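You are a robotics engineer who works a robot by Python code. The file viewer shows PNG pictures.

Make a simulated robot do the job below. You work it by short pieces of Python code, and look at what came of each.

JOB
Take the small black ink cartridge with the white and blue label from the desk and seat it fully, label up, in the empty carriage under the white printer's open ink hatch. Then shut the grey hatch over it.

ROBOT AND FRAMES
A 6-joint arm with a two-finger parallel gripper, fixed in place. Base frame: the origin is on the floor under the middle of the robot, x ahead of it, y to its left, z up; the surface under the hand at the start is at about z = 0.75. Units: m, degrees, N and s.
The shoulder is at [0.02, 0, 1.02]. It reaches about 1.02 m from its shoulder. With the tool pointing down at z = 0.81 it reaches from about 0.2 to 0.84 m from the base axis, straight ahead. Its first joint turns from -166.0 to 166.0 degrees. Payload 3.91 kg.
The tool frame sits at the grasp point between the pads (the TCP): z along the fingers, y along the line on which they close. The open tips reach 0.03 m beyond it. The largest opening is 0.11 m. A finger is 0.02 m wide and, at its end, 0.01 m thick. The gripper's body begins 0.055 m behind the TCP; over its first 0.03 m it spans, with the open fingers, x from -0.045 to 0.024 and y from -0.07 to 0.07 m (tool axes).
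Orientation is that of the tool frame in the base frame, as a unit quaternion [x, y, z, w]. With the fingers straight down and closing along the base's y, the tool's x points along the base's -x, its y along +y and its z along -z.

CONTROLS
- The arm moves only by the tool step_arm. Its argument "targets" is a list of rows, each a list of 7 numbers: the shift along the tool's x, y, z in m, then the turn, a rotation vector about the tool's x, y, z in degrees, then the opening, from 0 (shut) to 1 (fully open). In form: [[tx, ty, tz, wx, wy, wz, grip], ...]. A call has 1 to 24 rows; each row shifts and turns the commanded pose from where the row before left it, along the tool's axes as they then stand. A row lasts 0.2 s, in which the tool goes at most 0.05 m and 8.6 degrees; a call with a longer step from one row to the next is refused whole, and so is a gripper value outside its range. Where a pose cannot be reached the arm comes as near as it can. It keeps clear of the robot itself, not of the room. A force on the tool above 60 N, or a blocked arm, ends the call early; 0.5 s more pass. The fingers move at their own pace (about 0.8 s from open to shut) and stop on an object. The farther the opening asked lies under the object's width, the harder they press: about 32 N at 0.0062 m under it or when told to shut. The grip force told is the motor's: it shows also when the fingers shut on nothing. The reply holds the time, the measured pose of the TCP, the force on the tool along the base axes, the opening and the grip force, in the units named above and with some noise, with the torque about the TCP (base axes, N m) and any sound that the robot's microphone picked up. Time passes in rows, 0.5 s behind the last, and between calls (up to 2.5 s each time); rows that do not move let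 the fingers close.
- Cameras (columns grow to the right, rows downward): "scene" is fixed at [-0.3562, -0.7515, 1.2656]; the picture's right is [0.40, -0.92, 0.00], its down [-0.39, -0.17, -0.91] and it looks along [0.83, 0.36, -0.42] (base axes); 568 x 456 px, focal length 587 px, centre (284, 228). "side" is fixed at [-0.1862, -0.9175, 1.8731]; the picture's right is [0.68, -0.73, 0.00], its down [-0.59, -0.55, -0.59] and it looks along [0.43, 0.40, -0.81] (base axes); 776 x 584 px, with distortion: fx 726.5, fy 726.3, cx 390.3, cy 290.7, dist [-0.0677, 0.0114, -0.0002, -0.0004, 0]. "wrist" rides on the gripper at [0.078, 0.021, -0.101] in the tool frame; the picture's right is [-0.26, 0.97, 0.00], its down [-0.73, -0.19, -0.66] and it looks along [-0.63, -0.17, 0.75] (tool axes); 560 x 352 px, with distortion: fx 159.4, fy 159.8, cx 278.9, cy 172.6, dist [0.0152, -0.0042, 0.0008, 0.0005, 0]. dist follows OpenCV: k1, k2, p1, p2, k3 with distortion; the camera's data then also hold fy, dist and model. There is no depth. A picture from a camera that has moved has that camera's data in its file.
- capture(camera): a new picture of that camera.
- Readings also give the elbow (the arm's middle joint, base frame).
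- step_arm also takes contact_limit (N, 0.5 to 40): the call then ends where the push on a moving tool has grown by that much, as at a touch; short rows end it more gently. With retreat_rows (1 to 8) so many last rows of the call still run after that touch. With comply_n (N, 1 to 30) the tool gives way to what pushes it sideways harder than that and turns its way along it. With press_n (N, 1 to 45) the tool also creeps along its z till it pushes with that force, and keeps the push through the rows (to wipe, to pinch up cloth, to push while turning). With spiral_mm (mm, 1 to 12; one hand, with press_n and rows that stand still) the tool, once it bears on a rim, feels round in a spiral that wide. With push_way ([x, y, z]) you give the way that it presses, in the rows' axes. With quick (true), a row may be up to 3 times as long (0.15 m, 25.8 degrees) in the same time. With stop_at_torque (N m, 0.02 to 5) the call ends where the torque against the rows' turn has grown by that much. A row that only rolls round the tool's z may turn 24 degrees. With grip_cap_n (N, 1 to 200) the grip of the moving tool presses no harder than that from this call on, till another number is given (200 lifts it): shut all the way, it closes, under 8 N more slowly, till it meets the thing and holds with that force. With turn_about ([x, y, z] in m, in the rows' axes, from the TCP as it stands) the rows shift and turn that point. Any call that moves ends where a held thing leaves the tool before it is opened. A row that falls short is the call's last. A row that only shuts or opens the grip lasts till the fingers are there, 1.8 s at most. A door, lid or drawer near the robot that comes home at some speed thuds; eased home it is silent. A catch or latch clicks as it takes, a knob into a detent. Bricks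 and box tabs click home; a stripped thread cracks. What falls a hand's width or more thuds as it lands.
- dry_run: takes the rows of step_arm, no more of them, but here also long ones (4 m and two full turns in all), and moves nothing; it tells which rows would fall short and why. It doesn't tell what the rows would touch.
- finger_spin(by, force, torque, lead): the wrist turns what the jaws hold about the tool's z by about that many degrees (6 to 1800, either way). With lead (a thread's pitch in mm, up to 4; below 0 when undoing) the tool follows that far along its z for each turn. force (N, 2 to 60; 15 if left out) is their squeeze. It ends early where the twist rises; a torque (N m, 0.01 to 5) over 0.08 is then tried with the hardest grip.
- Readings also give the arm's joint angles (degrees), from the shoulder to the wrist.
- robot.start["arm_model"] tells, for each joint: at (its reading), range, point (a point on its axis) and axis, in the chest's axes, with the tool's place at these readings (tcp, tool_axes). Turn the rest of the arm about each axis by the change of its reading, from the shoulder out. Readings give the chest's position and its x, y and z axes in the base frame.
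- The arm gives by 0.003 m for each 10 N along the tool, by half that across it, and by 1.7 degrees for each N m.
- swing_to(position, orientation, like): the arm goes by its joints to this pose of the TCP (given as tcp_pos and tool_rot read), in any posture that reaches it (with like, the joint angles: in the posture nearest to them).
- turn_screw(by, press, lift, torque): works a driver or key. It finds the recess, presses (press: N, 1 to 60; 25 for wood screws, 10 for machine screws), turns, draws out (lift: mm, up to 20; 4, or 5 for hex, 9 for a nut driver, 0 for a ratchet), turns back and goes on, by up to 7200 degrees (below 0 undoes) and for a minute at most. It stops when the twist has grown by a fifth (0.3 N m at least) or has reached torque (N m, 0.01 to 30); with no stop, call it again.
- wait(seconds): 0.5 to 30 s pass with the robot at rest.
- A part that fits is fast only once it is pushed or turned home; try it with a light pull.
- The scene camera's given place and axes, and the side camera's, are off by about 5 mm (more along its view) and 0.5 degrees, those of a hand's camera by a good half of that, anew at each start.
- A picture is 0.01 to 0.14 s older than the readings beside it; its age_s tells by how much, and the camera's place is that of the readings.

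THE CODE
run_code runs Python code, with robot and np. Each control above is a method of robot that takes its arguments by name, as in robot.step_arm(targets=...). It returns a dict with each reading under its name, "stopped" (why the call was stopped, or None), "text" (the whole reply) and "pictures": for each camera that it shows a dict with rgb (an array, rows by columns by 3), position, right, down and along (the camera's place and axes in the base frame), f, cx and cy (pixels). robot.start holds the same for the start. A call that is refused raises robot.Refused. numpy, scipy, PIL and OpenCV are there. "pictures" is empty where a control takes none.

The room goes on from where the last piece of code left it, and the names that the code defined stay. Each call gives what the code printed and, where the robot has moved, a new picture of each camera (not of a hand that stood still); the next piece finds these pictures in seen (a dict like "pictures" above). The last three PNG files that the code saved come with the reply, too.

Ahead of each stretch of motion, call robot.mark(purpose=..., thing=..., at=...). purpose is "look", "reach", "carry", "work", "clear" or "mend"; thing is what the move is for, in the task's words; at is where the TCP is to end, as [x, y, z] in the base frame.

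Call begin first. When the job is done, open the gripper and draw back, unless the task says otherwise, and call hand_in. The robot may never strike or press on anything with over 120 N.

Request:
begin()

```text
The code runs in /workdir/runs/start0.
time_s: 0.0
tcp_pos: [0.3955, -0.2144, 1.1192]
tool_rot: [0.0, 1.0, 0.0, 0.0]
ft_force: [-0.4, -0.1, 0.8]
torque: [0.01, -0.03, 0.02]
finger_gap: 0.1102
gripper_force: 0.0
joint angles: [29.7, 10.7, 0.0, 91.6, 0.0, 77.7, -29.7]
elbow: [0.0609, -0.0239, 1.4355]
chest position: [0.0005, 0.0006, 1.0203]
chest axes: [[1.0, 0.0, 0.0], [0.0, 1.0, 0.0], [0.0, 0.0, 1.0]]
at 0 s; pictures: scene, wrist, side
```

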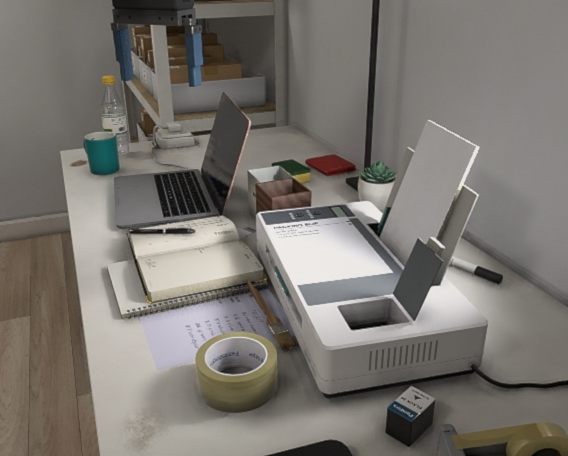

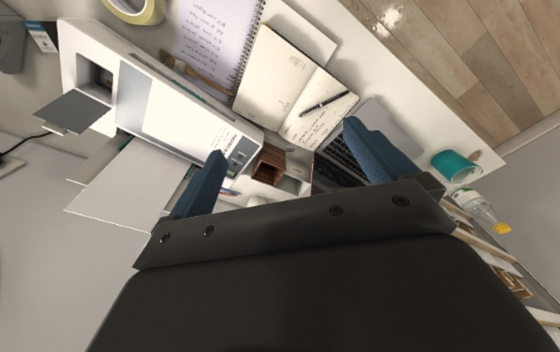

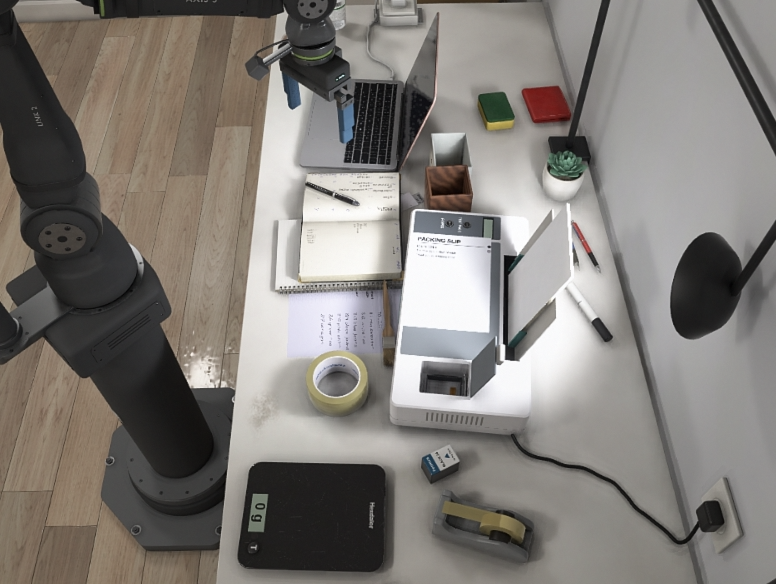

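```python
import cv2, json
from PIL import Image
print(robot.start.keys())
for k,v in robot.start.items():
    if k not in('pictures',): print(k, v)
for c,p in robot.start['pictures'].items():
    print(c,{k:v for k,v in p.items() if k!='rgb'})
def crop(p,x0,y0,x1,y1,s,name,gamma=1.0):
    a=p['rgb'][y0:y1,x0:x1]
    a=(255*(a/255.)**gamma).astype(np.uint8)
    b=cv2.resize(a,None,fx=s,fy=s,interpolation=cv2.INTER_CUBIC)
    Image.fromarray(b).save(name)
P=robot.start['pictures']
crop(P['side'],400,320,520,500,7,'a.png',0.7)
crop(P['scene'],320,225,470,456,5,'b.png',0.7)
crop(P['wrist'],0,0,160,160,6,'c.png',0.7)
```

```text
dict_keys(['stopped', 'text', 'time_s', 'tcp_pos', 'tool_rot', 'ft_force', 'torque', 'finger_gap', 'gripper_force', 'joint angles', 'elbow', 'chest position', 'chest axes', 'pictures', 'arm_model'])
stopped None
text time_s: 0.0
tcp_pos: [0.3955, -0.2144, 1.1192]
tool_rot: [0.0, 1.0, 0.0, 0.0]
ft_force: [-0.4, -0.1, 0.8]
torque: [0.01, -0.03, 0.02]
finger_gap: 0.1102
gripper_force: 0.0
joint angles: [29.7, 10.7, 0.0, 91.6, 0.0, 77.7, -29.7]
elbow: [0.0609, -0.0239, 1.4355]
chest position: [0.0005, 0.0006, 1.0203]
chest axes: [[1.0, 0.0, 0.0], [0.0, 1.0, 0.0], [0.0, 0.0, 1.0]]
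time_s 0.0
tcp_pos [0.3955, -0.2144, 1.1192]
tool_rot [0.0, 1.0, 0.0, 0.0]
ft_force [-0.4, -0.1, 0.8]
torque [0.01, -0.03, 0.02]
finger_gap 0.1102
gripper_force 0.0
joint angles [29.7, 10.7, 0.0, 91.6, 0.0, 77.7, -29.7]
elbow [0.0609, -0.0239, 1.4355]
chest position [0.0005, 0.0006, 1.0203]
chest axes [[1.0, 0.0, 0.0], [0.0, 1.0, 0.0], [0.0, 0.0, 1.0]]
arm_model {'at': [29.7, 10.72, 0.0, 91.6, -0.04, 77.65, -29.66], 'range': [[-164.0, 164.0], [-84.0, 118.0], [0.0, 0.0], [2.0, 152.0], [-164.0, 164.0], [-115.0, 115.0], [-172.0, 172.0]], 'point': [[0.02, 0.0, -0.17], [0.02, 0.0, 0.0], [0.0404, -0.0116, 0.1238], [0.0622, -0.0241, 0.4183], [0.1653, -0.0829, 0.3616], [0.3961, -0.2146, 0.3036], [0.3961, -0.2146, 0.2336]], 'axis': [[0.0, 0.0, -1.0], [0.4955, 0.8686, 0.0], [0.0, 0.0, 0.0], [0.4955, 0.8686, 0.0], [0.8486, -0.4841, -0.2134], [0.4954, 0.8687, -0.0007], [0.0001, -0.0009, -1.0]], 'slides': [False, False, False, False, False, False, False], 'tcp': [0.3961, -0.2148, 0.0986], 'tool_axes': [[-1.0, 0.0007, -0.0001], [0.0007, 1.0, -0.0009], [0.0001, -0.0009, -1.0]]}
scene {'position': array([-0.3562, -0.7515,  1.2656]), 'right': array([ 0.398 , -0.9174,  0.    ]), 'down': array([-0.3852, -0.1671, -0.9076]), 'along': array([ 0.8326,  0.3612, -0.4198]), 'f': 586.6, 'cx': 284.0, 'cy': 228.0, 'age_s': 0.087}
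wrist {'position': array([ 0.3165, -0.1936,  1.2205]), 'right': array([ 0.2569,  0.9664, -0.0022]), 'down': array([ 0.7306, -0.1927,  0.655 ]), 'along': array([ 0.6326, -0.17  , -0.7556]), 'f': 159.4, 'cx': 278.9, 'cy': 172.6, 'fy': 159.8, 'dist': array([ 0.0152, -0.0042,  0.0008,  0.0005,  0.    ]), 'model': 'radial', 'age_s': 0.036}
side {'position': array([-0.1862, -0.9175,  1.8731]), 'right': array([ 0.6848, -0.7287,  0.    ]), 'down': array([-0.5896, -0.5541, -0.5876]), 'along': array([ 0.4282,  0.4024, -0.8091]), 'f': 726.5, 'cx': 390.3, 'cy': 290.7, 'fy': 726.3, 'dist': array([-0.0677,  0.0114, -0.0002, -0.0004,  0.    ]), 'model': 'radial', 'age_s': 0.081}
at 0 s; pictures: a.png, b.png, c.png
```

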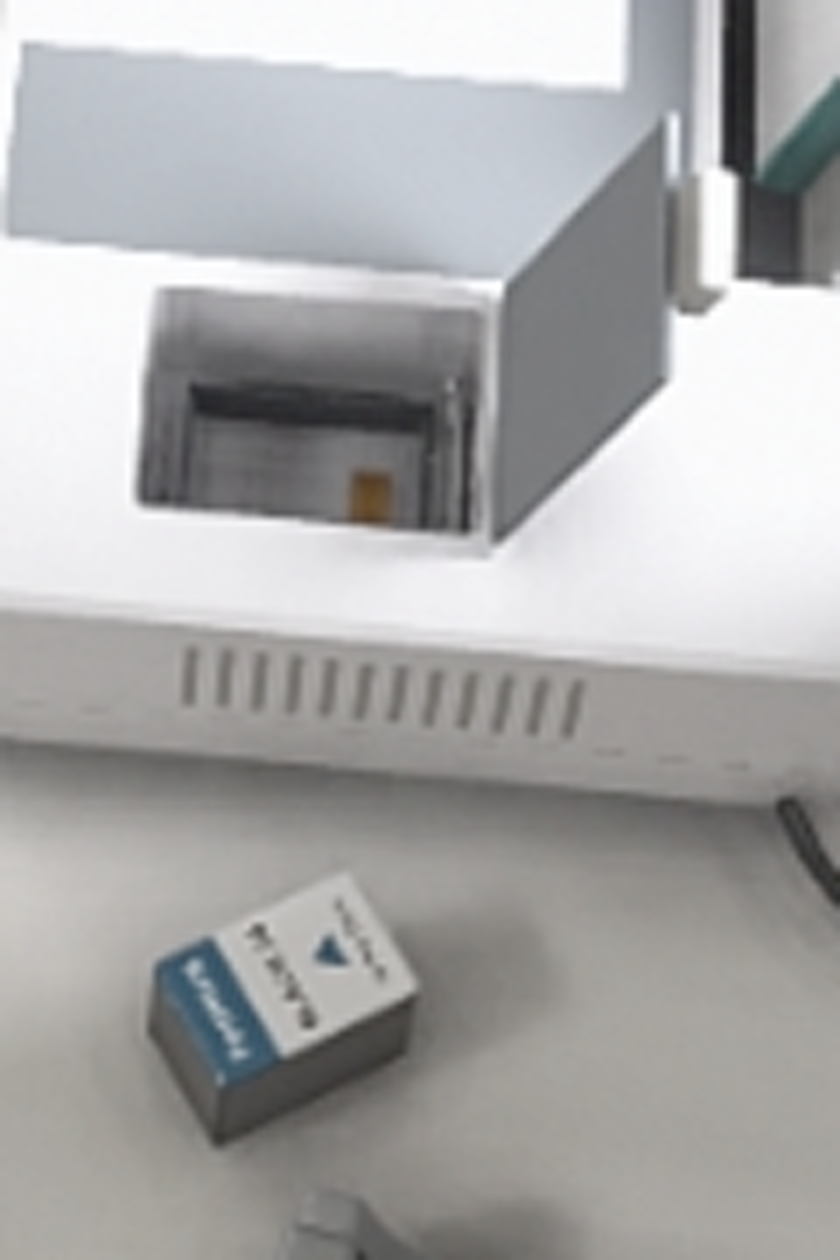

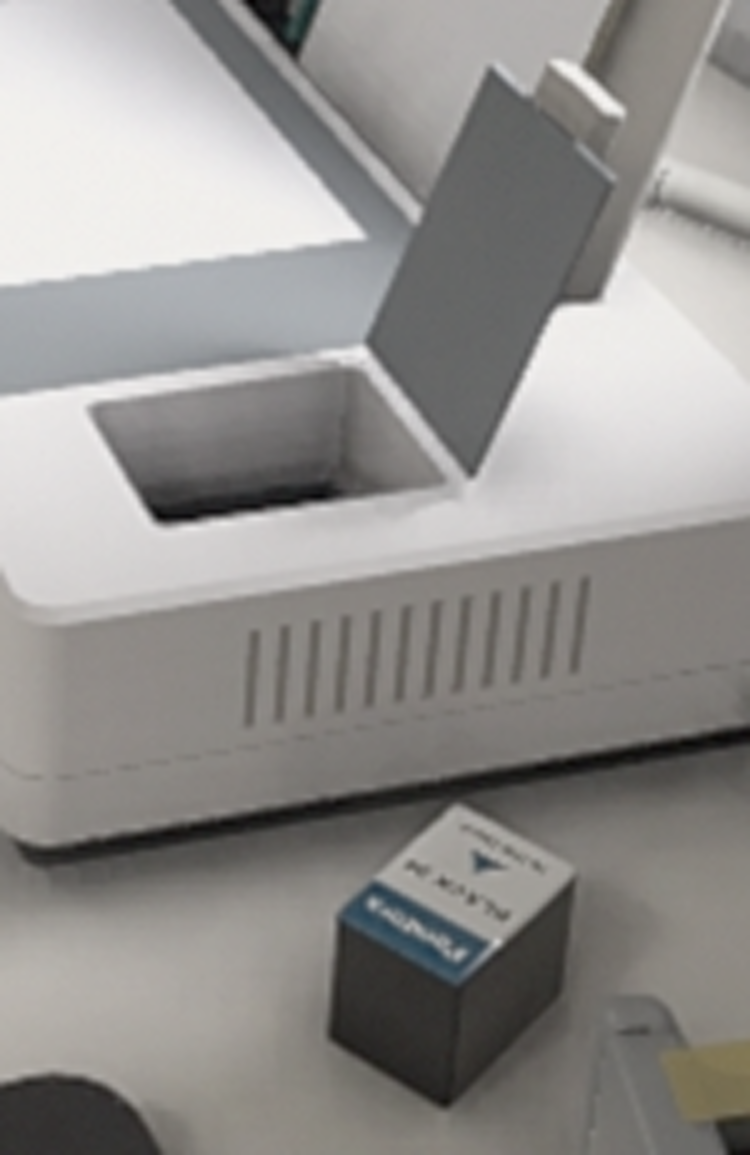

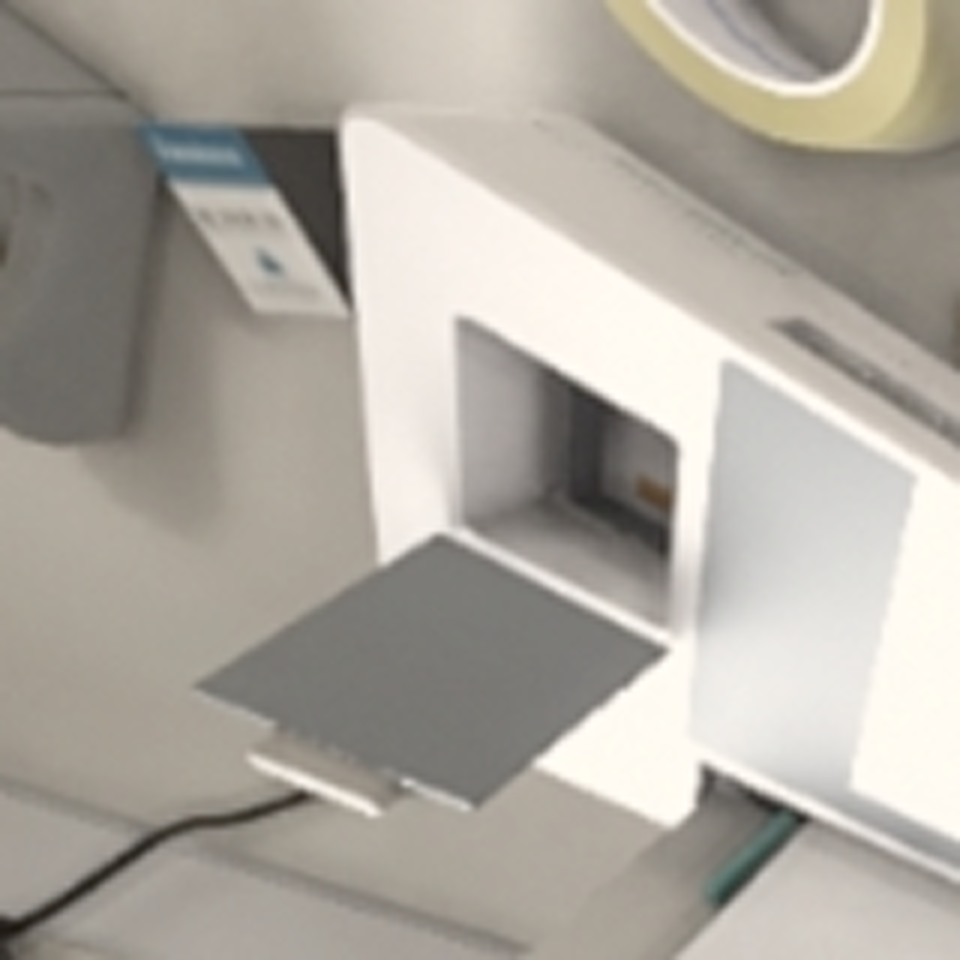

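```python
def avg(cam,n=8):
    ims=[];p=None
    for i in range(n):
        r=robot.capture(camera=cam); p=r['pictures'][cam]; ims.append(p['rgb'].astype(float))
    q=dict(p); q['rgb']=np.clip(np.mean(ims,0),0,255).astype(np.uint8); q['f64']=np.mean(ims,0); return q
A={c:avg(c) for c in ['scene','side','wrist']}
def cropg(p,x0,y0,x1,y1,s,name,gamma=1.0,step=5,pts=None):
    a=p.get('f64',p['rgb'].astype(float))[y0:y1,x0:x1]
    a=255*(a/255.)**gamma
    b=np.clip(cv2.resize(a,None,fx=s,fy=s,interpolation=cv2.INTER_LANCZOS4),0,255).astype(np.uint8).copy()
    if step:
      for x in range((x0//step+1)*step,x1,step):
        X=int((x-x0+0.5)*s); cv2.line(b,(X,0),(X,8),(255,0,0),1); cv2.putText(b,str(x),(X-12,20),0,0.35,(255,0,0),1)
      for y in range((y0//step+1)*step,y1,step):
        Y=int((y-y0+0.5)*s); cv2.line(b,(0,Y),(8,Y),(255,0,0),1); cv2.putText(b,str(y),(10,Y+4),0,0.35,(255,0,0),1)
    if pts is not None:
        for u in pts: cv2.circle(b,(int(round((u[0]-x0+.5)*s)),int(round((u[1]-y0+.5)*s))),3,(0,255,0),-1)
    Image.fromarray(b).save(name)
cropg(A['side'],410,435,470,495,16,'a.png',0.8)
cropg(A['scene'],378,378,448,453,14,'b.png',0.7)
cropg(A['side'],410,325,515,410,10,'c.png',0.7)
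```

```text
at 0 s; pictures: a.png, b.png, c.png
```

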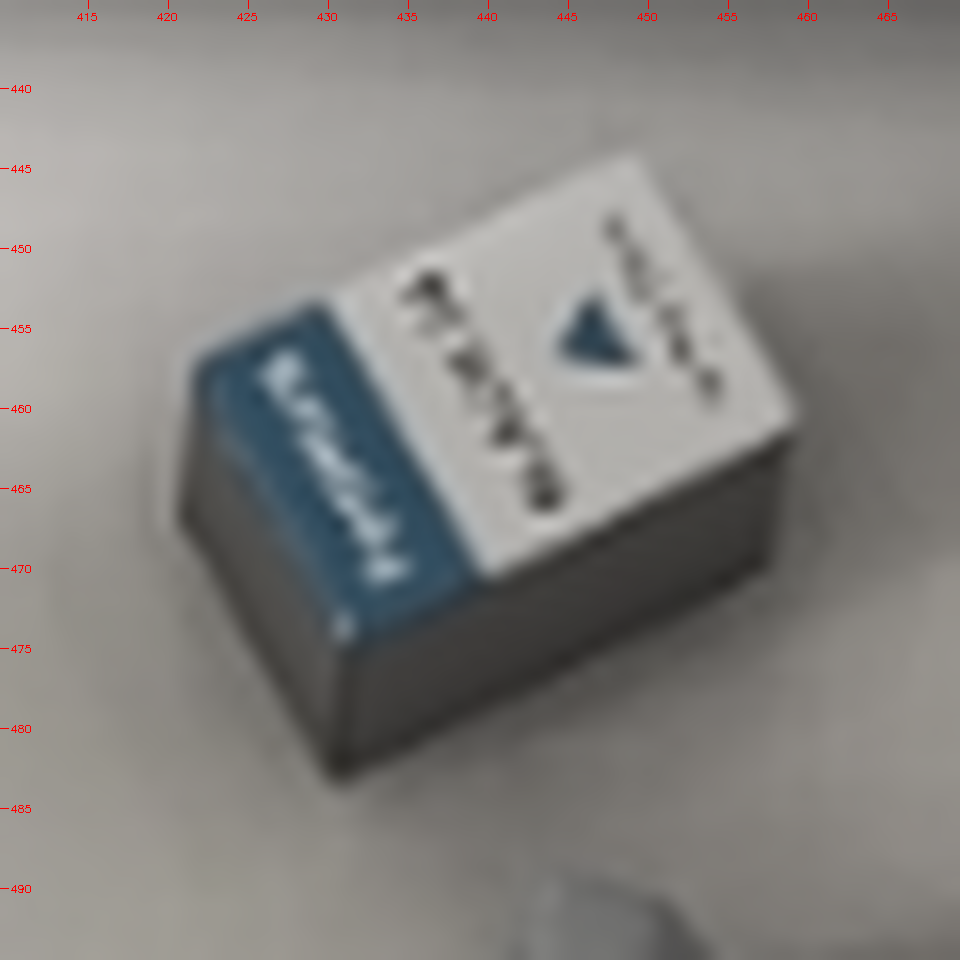

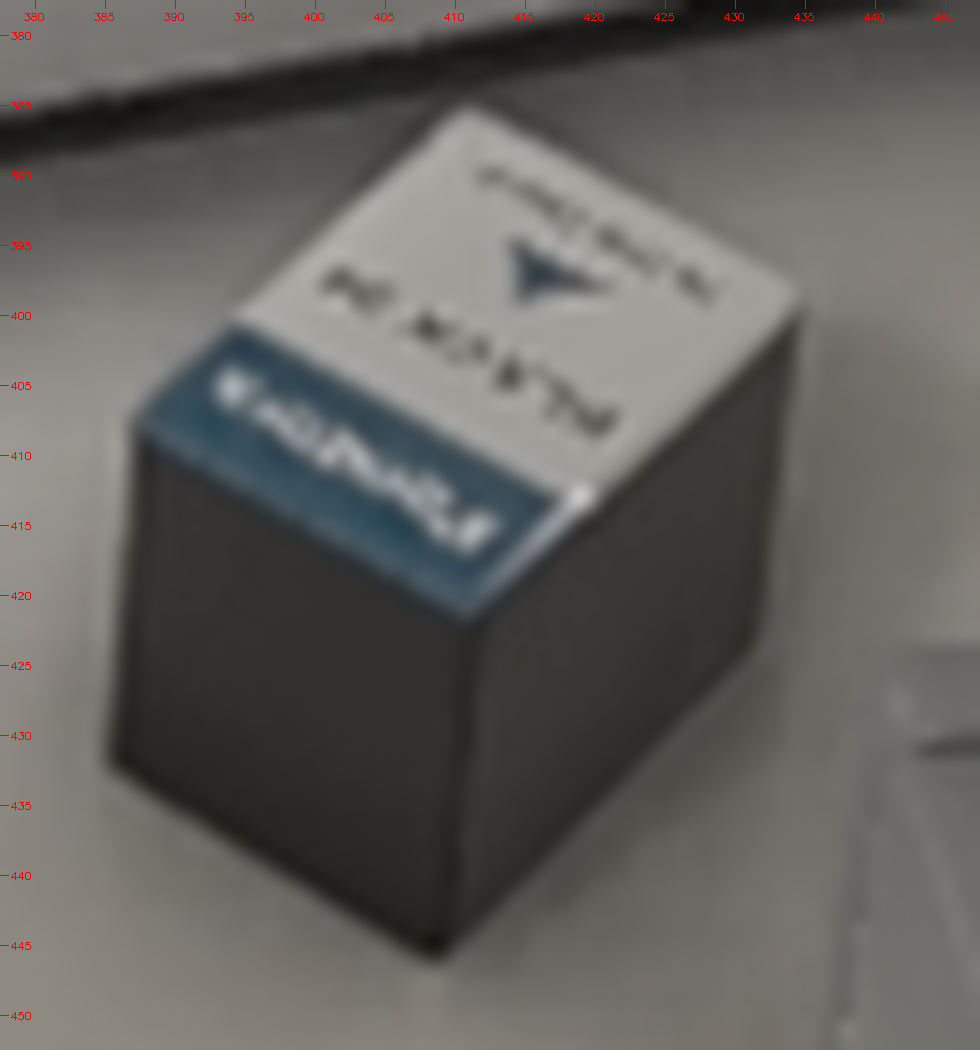

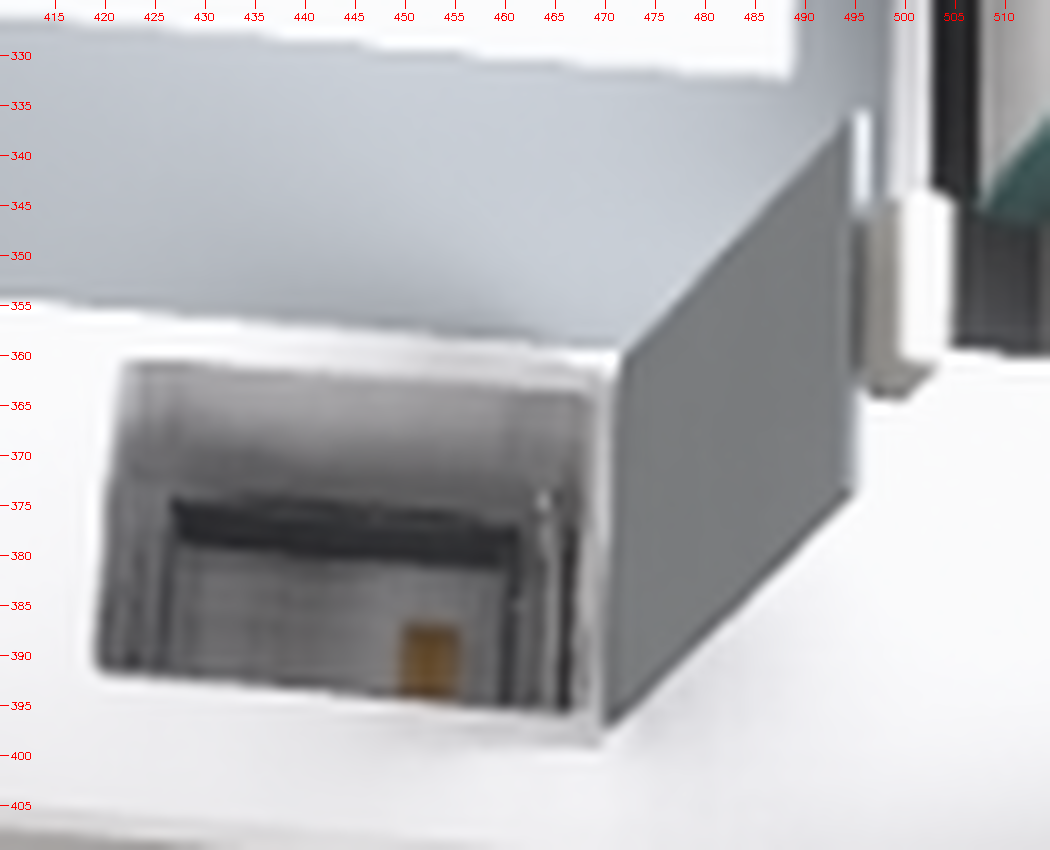

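```python
from scipy.spatial.transform import Rotation as R
from scipy.optimize import least_squares
np.set_printoptions(precision=4,suppress=True,linewidth=150)
def KD(p):
    K=np.array([[p['f'],0,p['cx']],[0,p.get('fy',p['f']),p['cy']],[0,0,1.]]); return K,np.array(p.get('dist',np.zeros(5)),float)
def axes(p):
    M=np.array([p['right'],p['down'],p['along']],float); U,_,Vt=np.linalg.svd(M); return U@Vt
def ray(p,u):
    K,D=KD(p); n=cv2.undistortPoints(np.array([[u]],float),K,D)[0,0]
    d=axes(p).T@np.array([n[0],n[1],1]); return np.array(p['position']),d/np.linalg.norm(d)
def proj(p,X):
    K,D=KD(p); X=np.atleast_2d(X); Y=(X-p['position'])@axes(p).T
    return cv2.projectPoints(Y.reshape(-1,1,3),np.zeros(3),np.zeros(3),K,D)[0][:,0]
def onz(p,u,z):
    o,d=ray(p,u); return o+d*(z-o[2])/d[2]
def tri(obs):
    Aa=np.zeros((3,3));b=np.zeros(3)
    for p,u in obs:
        o,d=ray(p,u); M=np.eye(3)-np.outer(d,d); Aa+=M;b+=M@o
    X=np.linalg.solve(Aa,b); return X,[np.round(proj(p,X)[0]-u,1) for p,u in obs]
S,D_,W=A['scene'],A['side'],A['wrist']
cart={'blueL':((387,407.5),(421.4,457.2),(23,20.3)),
'blueR':((411,421.8),(431,475.5),None),
'whR':((435.2,398.6),(459.6,460.7),None),
'whL':((411,384.6),(449.2,443.8),None),
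'botblueR':((408.7,446.7),(430.7,484),None),
'botblueL':((385,432.3),(420.4,467),None),
'botwhR':((432,423.6),(457.7,470.2),None),
'bayFL':((337.5,305.3),(421.7,360.3),None),
'bayFR':((351.2,329.8),(418.8,391.8),None),
'bayBL':((391.5,297.5),(468.8,363.7),None),
'bayBR':((409.5,321),(467.3,396.3),None),
'hingeL':((393,293.2),(471.5,360),None),
'hingeR':((414,320.5),(470,397.8),None),
'topL':((418,237.7),(495,335.5),None),
'topR':((442.3,261),(495,373.5),None),
}
for k,(a,b,c) in cart.items(): print(k,*tri([(S,a),(D_,b)]))
cropg(S,325,225,455,345,8,'a.png',0.8)
cropg(W,0,5,130,145,7,'b.png',0.8)
```

```text
blueL [ 0.1828 -0.6436  0.7882] [array([-4.5, -2.5]), array([2.4, 2.8])]
blueR [ 0.1699 -0.6749  0.7892] [array([-4.4, -2.6]), array([2.3, 2.8])]
whR [ 0.2185 -0.6925  0.7903] [array([-4.7, -2.7]), array([2.5, 3.1])]
whL [ 0.2286 -0.6617  0.7928] [array([-4.1, -2.3]), array([2.3, 2.6])]
botblueR [ 0.1714 -0.6753  0.7506] [array([-4.4, -2.7]), array([2.2, 2.8])]
botblueL [ 0.1815 -0.6443  0.7516] [array([-4.4, -2.5]), array([2.3, 2.7])]
botwhR [ 0.2181 -0.6928  0.7522] [array([-4.7, -2.8]), array([2.4, 3.1])]
bayFL [ 0.2931 -0.5435  0.8388] [array([-3.6, -1.6]), array([2.5, 2.1])]
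bayFR [ 0.2468 -0.578   0.8377] [array([-3.5, -1.6]), array([2.2, 2.1])]
bayBL [ 0.3399 -0.6054  0.8404] [array([-4.1, -1.9]), array([2.7, 2.6])]
bayBR [ 0.2918 -0.6415  0.8408] [array([-4., -2.]), array([2.4, 2.5])]
hingeL [ 0.3466 -0.6054  0.8436] [array([-4.2, -2. ]), array([2.8, 2.7])]
hingeR [ 0.2914 -0.6471  0.8433] [array([-4., -2.]), array([2.5, 2.6])]
topL [ 0.3622 -0.6292  0.9266] [array([-4.1, -1.8]), array([2.8, 2.6])]
topR [ 0.3099 -0.6705  0.9256] [array([-4.3, -2. ]), array([2.6, 2.7])]
at 0 s; pictures: a.png, b.png
```

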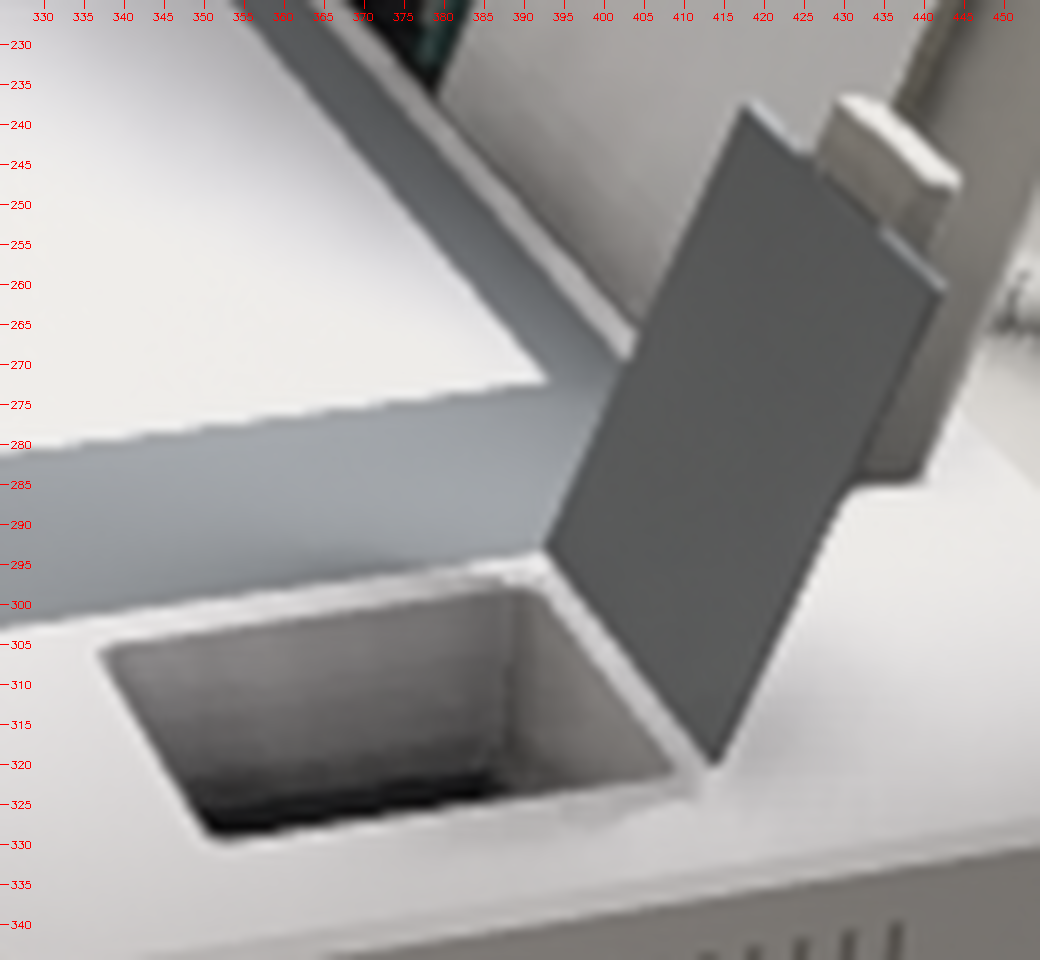

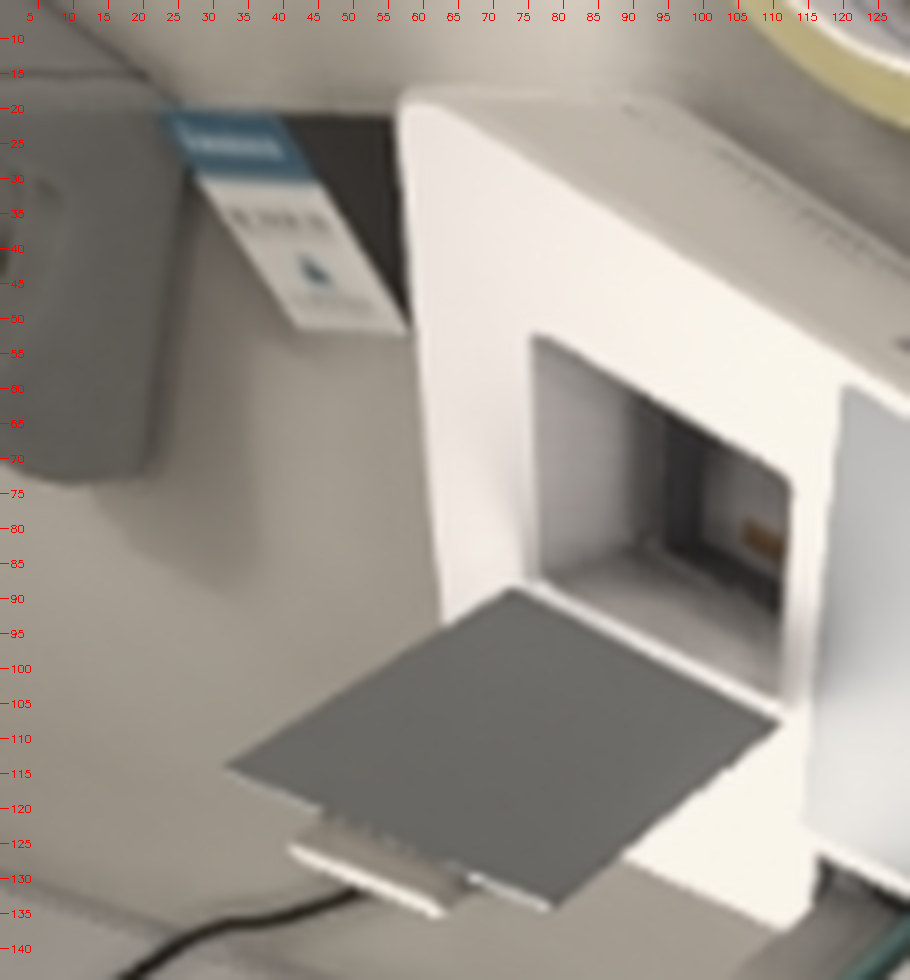

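```python
def rect(p,quad,w=340,h=500):
    # quad: TL,TR,BR,BL
    H=cv2.getPerspectiveTransform(np.float32([[20,20],[w+20,20],[w+20,h+20],[20,h+20]]),np.float32(quad))
    return np.clip(cv2.warpPerspective(p.get('f64',p['rgb'].astype(float)),H,(w+40,h+40),flags=cv2.INTER_LANCZOS4|cv2.WARP_INVERSE_MAP)*1.3,0,255).astype(np.uint8)
o=['blueR','blueL','whL','whR']
a=rect(S,[cart[k][0] for k in o]); b=rect(D_,[cart[k][1] for k in o])
Image.fromarray(np.hstack([a,b])).save('a.png')
Image.fromarray(cv2.resize(D_['rgb'],None,fx=2,fy=2,interpolation=cv2.INTER_CUBIC)).save('b.png')
Image.fromarray(cv2.resize(S['rgb'],None,fx=2.5,fy=2.5,interpolation=cv2.INTER_CUBIC)).save('c.png')
wr={'blueR':(22.7,20.2),'blueL':(39,20.5),'whL':(58.3,52.5),'whR':(42.3,51.3),'bayFR':(75.7,51.7),'bayFL':(113,72.7),'bayBR':(76.7,86.5),'bayBL':(111.3,104.7),'hingeR':(73.2,88.3),'hingeL':(111.5,107.7),'topR':(31.7,113.8),'topL':(79,134.3)}
for k,c in wr.items():
    print(k,*tri([(S,cart[k][0]),(D_,cart[k][1]),(W,c)]))
print('gold',tri([(D_,(449.6,386.7)),(W,(108,78.5))]))
```

```text
blueR [ 0.1678 -0.6749  0.791 ] [array([-4.7, -2.7]), array([1.5, 3.3]), array([0.3, 1. ])]
blueL [ 0.179  -0.6439  0.7917] [array([-4.9, -2.7]), array([1. , 3.7]), array([0.6, 1.8])]
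whL [ 0.2269 -0.6613  0.7932] [array([-4.8, -1.8]), array([1.4, 3.1]), array([0.1, 1.3])]
whR [ 0.2158 -0.6925  0.7925] [array([-5. , -2.7]), array([1.5, 3.7]), array([0.4, 1.1])]
bayFR [ 0.2447 -0.5779  0.8386] [array([-4.1, -1.4]), array([1.3, 2.6]), array([0.2, 1.5])]
bayFL [ 0.2914 -0.5424  0.838 ] [array([-4.8, -0.7]), array([1.3, 2.7]), array([-0.1,  2.1])]
bayBR [ 0.2911 -0.6404  0.839 ] [array([-5.1, -0.7]), array([1.5, 2.9]), array([-0.3,  1.7])]
bayBL [ 0.34   -0.6041  0.838 ] [array([-5.1, -0.7]), array([2. , 2.8]), array([-0.4,  1.4])]
hingeR [ 0.2912 -0.6463  0.8421] [array([-4.8, -1.2]), array([1.9, 2.8]), array([-0.2,  1. ])]
hingeL [ 0.3454 -0.6046  0.8426] [array([-5., -1.]), array([1.9, 3.2]), array([-0.2,  1.4])]
topR [ 0.3092 -0.6699  0.9246] [array([-4.9, -1. ]), array([1.9, 3.2]), array([-0.2,  1.4])]
topL [ 0.3635 -0.6282  0.9241] [array([-4.8, -0.6]), array([2.5, 2.6]), array([-0.5,  0.9])]
gold (array([ 0.2969, -0.592 ,  0.8063]), [array([-2.8,  1.6]), array([0.7, 2.6])])
at 0 s; pictures: a.png, b.png, c.png
```

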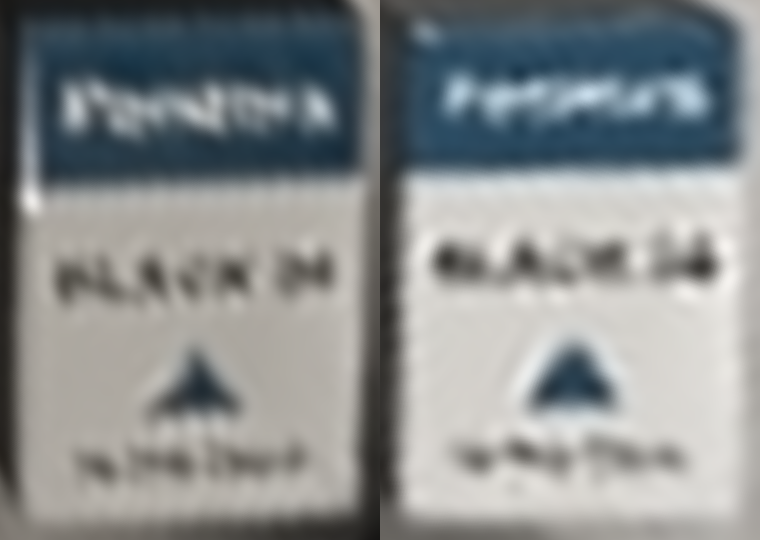

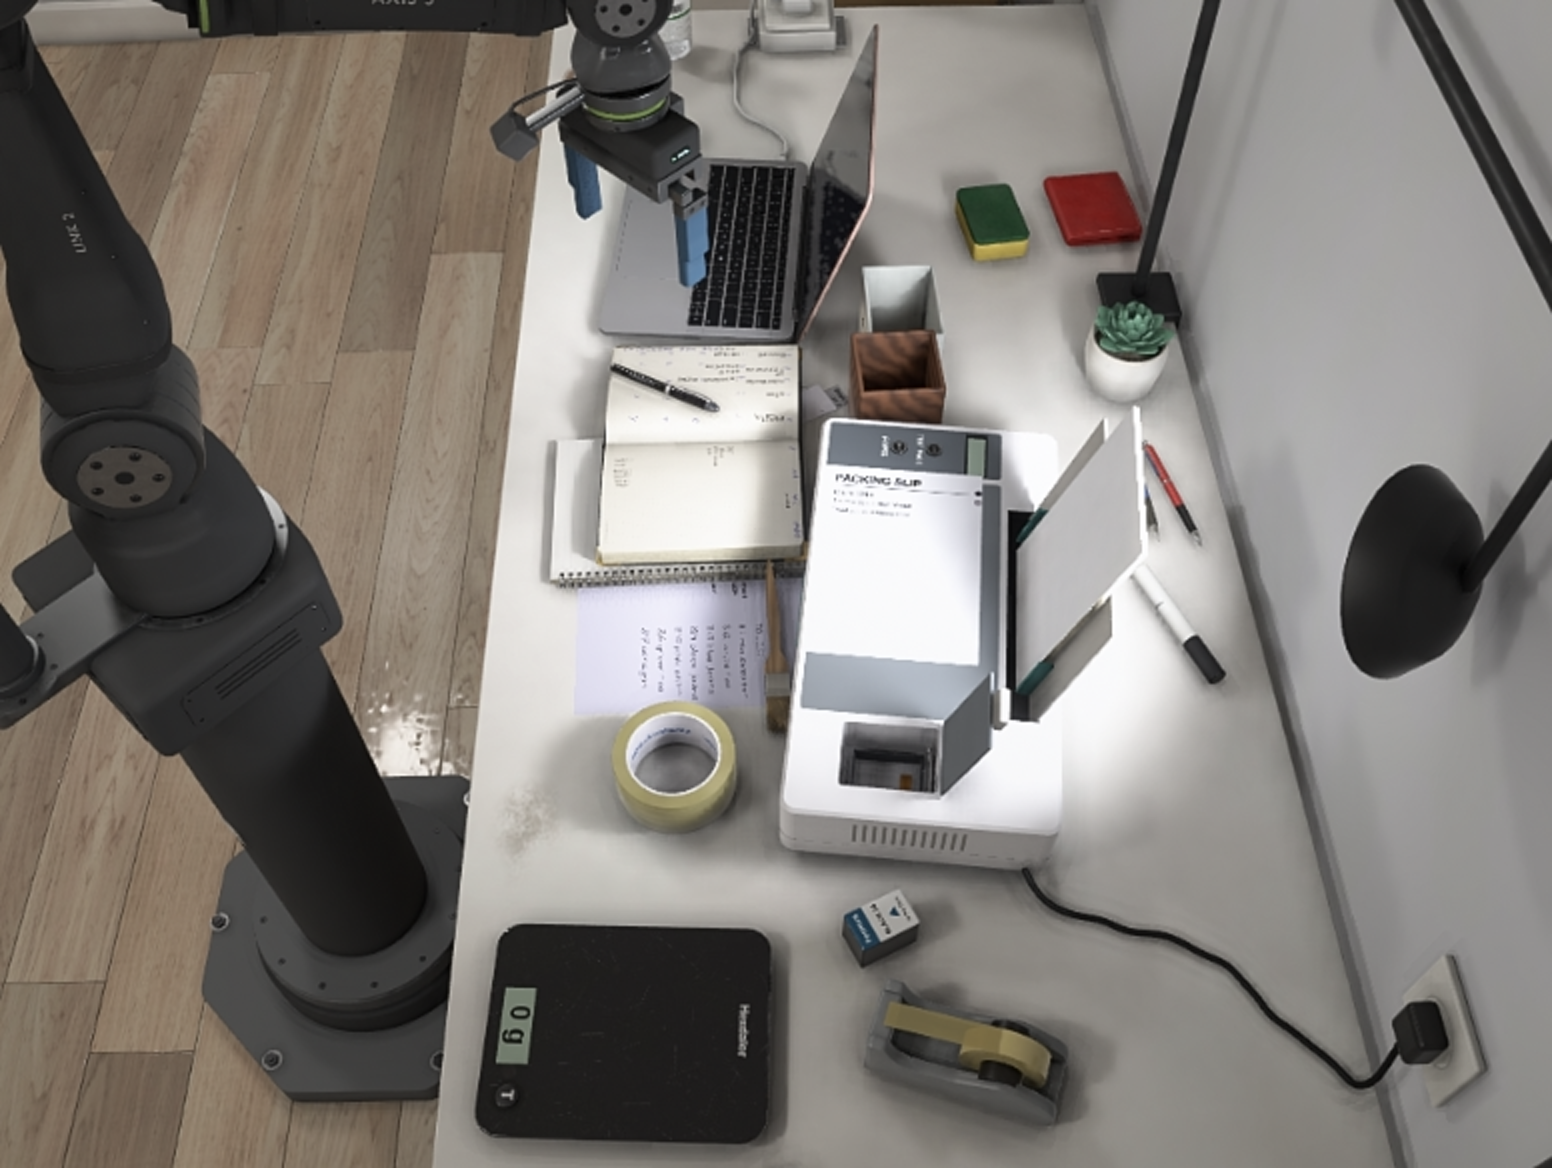

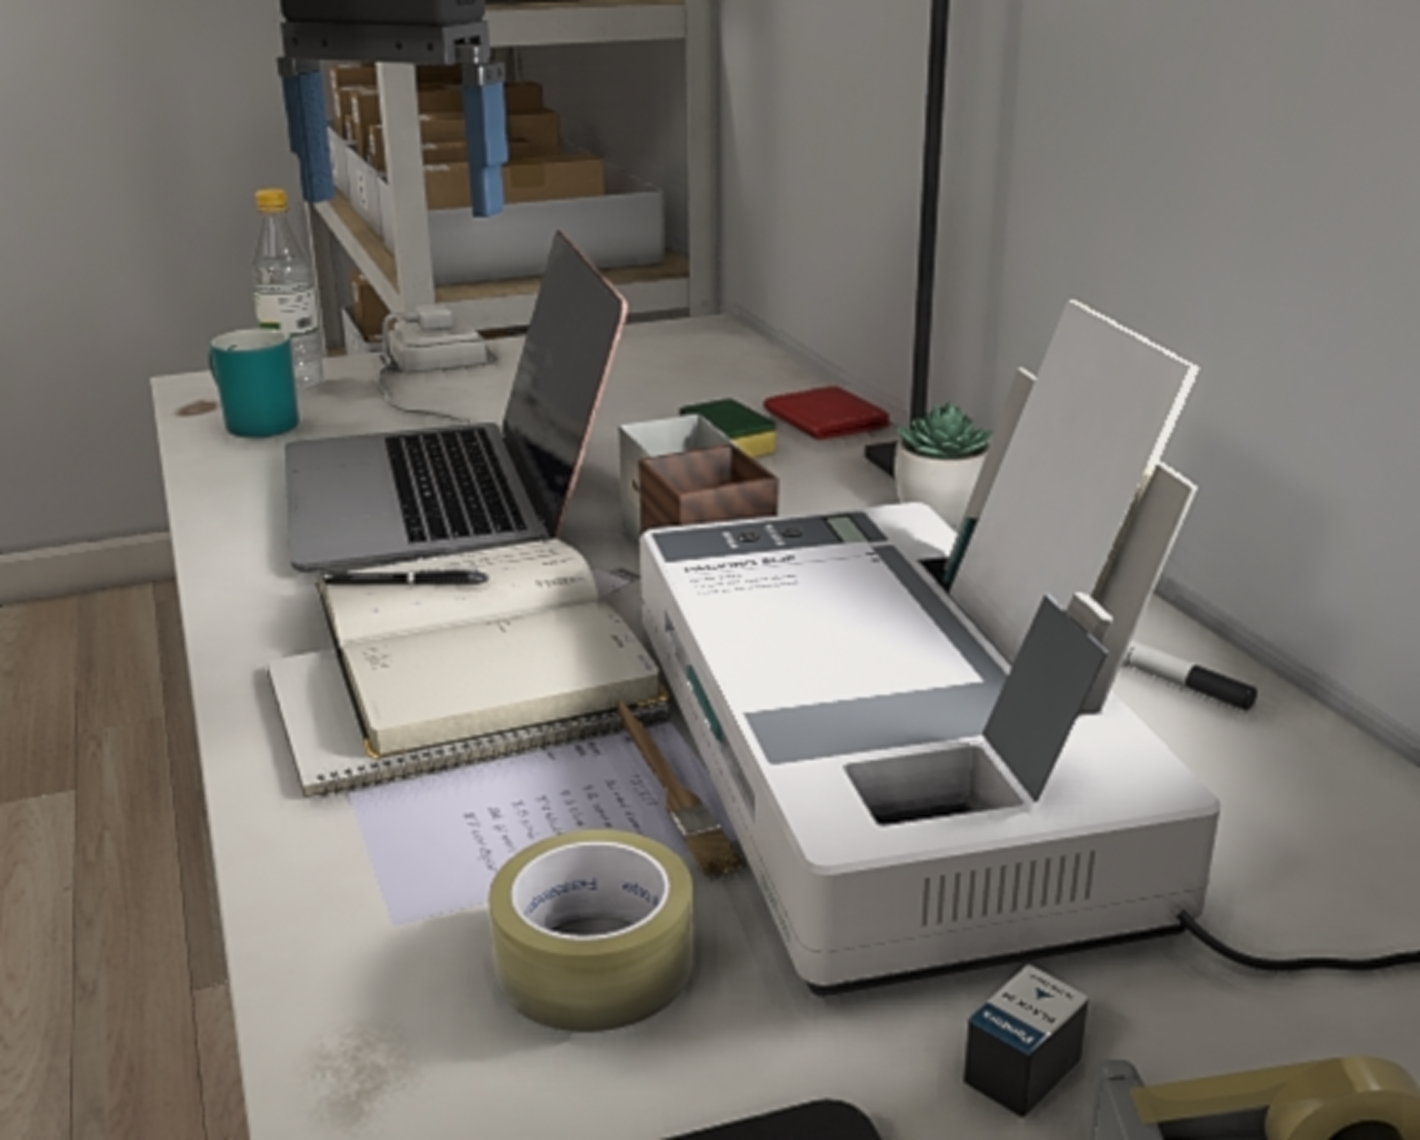

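```python
cropg(S,105,10,215,95,10,'a.png',0.7)
cropg(W,68,45,120,112,16,'b.png',0.5)
cropg(D_,414,355,476,402,17,'c.png',0.6)
def pert(p,d):
    q=dict(p); M=axes(p)@R.from_rotvec(d[3:6]).as_matrix().T
    q['right'],q['down'],q['along']=M; q['position']=np.array(p['position'])+d[:3]; return q
keys=list(cart.keys())
X0=np.array([tri([(S,cart[k][0]),(D_,cart[k][1])])[0] for k in keys])
def res(x):
    s=pert(S,x[:6]);d=pert(D_,x[6:12]);w=pert(W,x[12:18]);X=x[18:].reshape(-1,3);r=[]
    for i,k in enumerate(keys):
        r+=list((proj(s,X[i])[0]-cart[k][0])/0.5)+list((proj(d,X[i])[0]-cart[k][1])/0.5)
        if k in wr: r+=list((proj(w,X[i])[0]-wr[k])/0.5)
        if k.startswith('bot'): r.append((X[i,2]-0.75)/0.004)
    for j,f in ((0,1),(6,1),(12,.55)):
        r+=list(x[j:j+3]/(0.004*f))+list(x[j+3:j+6]/(np.radians(.4)*f))
    return np.array(r)
sol=least_squares(res,np.r_[np.zeros(18),X0.ravel()],x_scale=0.01)
print(sol.cost, sol.x[:18].reshape(3,6))
XX=dict(zip(keys,sol.x[18:].reshape(-1,3)))
for k in keys: print(k,XX[k])
S1,D1,W1=pert(S,sol.x[:6]),pert(D_,sol.x[6:12]),pert(W,sol.x[12:18])
bc=np.mean([XX[k] for k in ['bayFL','bayFR','bayBL','bayBR']],0)
uu=XX['bayBL']+XX['bayBR']-XX['bayFL']-XX['bayFR']; vv=XX['hingeL']-XX['hingeR']+XX['topL']-XX['topR']
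print(bc,np.degrees(np.arctan2(uu[1],uu[0])),np.degrees(np.arctan2(vv[1],vv[0]))-90)
th=np.radians(-52.6); U=np.array([np.cos(th),np.sin(th),0]);V=np.array([-np.sin(th),np.cos(th),0])
def loc(X): return np.array([(X-bc)@U,(X-bc)@V,X[2]])
for k in keys[7:]: print(k,loc(XX[k]))
for z in (0.78,0.785,0.79,0.795,0.80,0.805,0.81):
    print(z,'side gold',loc(onz(D1,(449.6,386.7),z))[:2],loc(onz(D1,(455.5,387),z))[:2],'wrist gold',loc(onz(W1,(106.5,78.5),z))[:2],loc(onz(W1,(105.7,82),z))[:2])
```

```text
10.193159000297978 [[ 0.0032  0.0022 -0.0014  0.0009  0.0042  0.0106]
 [-0.0024 -0.0009  0.0032 -0.0029  0.0037 -0.    ]
 [-0.0002 -0.0004 -0.0009  0.0021 -0.0018 -0.0022]]
blueL [ 0.1764 -0.642   0.789 ]
blueR [ 0.1655 -0.6728  0.7882]
whR [ 0.2134 -0.6903  0.7897]
whL [ 0.2246 -0.659   0.7906]
botblueR [ 0.1665 -0.6732  0.75  ]
botblueL [ 0.1764 -0.6423  0.7509]
botwhR [ 0.2139 -0.6903  0.7503]
bayFL [ 0.2887 -0.5402  0.8355]
bayFR [ 0.2421 -0.5755  0.8359]
bayBL [ 0.3375 -0.6015  0.8355]
bayBR [ 0.2888 -0.6379  0.8367]
hingeL [ 0.3428 -0.6019  0.8401]
hingeR [ 0.2888 -0.6437  0.8395]
topL [ 0.3609 -0.6251  0.9215]
topR [ 0.3069 -0.667   0.9221]
[ 0.2893 -0.5887  0.8359] -52.327609623321706 -52.26944290450015
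bayFL [-0.0389  0.0291  0.8355]
bayFR [-0.0392 -0.0294  0.8359]
bayBL [0.0394 0.0306 0.8355]
bayBR [ 0.0387 -0.0302  0.8367]
hingeL [0.043  0.0345 0.8401]
hingeR [ 0.0433 -0.0338  0.8395]
topL [0.0724 0.0348 0.9215]
topR [ 0.0729 -0.0336  0.9221]
0.78 side gold [0.0119 0.0146] [0.0219 0.015 ] wrist gold [ 0.0209 -0.0156] [ 0.0312 -0.0167]
0.785 side gold [0.0117 0.0119] [0.0217 0.0123] wrist gold [ 0.0173 -0.0124] [ 0.0275 -0.0136]
0.79 side gold [0.0115 0.0092] [0.0214 0.0096] wrist gold [ 0.0137 -0.0093] [ 0.0237 -0.0104]
0.795 side gold [0.0113 0.0065] [0.0212 0.0069] wrist gold [ 0.0101 -0.0061] [ 0.02   -0.0072]
0.8 side gold [0.0112 0.0038] [0.021  0.0042] wrist gold [ 0.0064 -0.003 ] [ 0.0163 -0.0041]
0.805 side gold [0.011  0.0011] [0.0208 0.0015] wrist gold [0.0028 0.0002] [ 0.0125 -0.0009]
0.81 side gold [ 0.0108 -0.0017] [ 0.0205 -0.0012] wrist gold [-0.0008  0.0033] [0.0088 0.0022]
at 0 s; pictures: a.png, b.png, c.png
```

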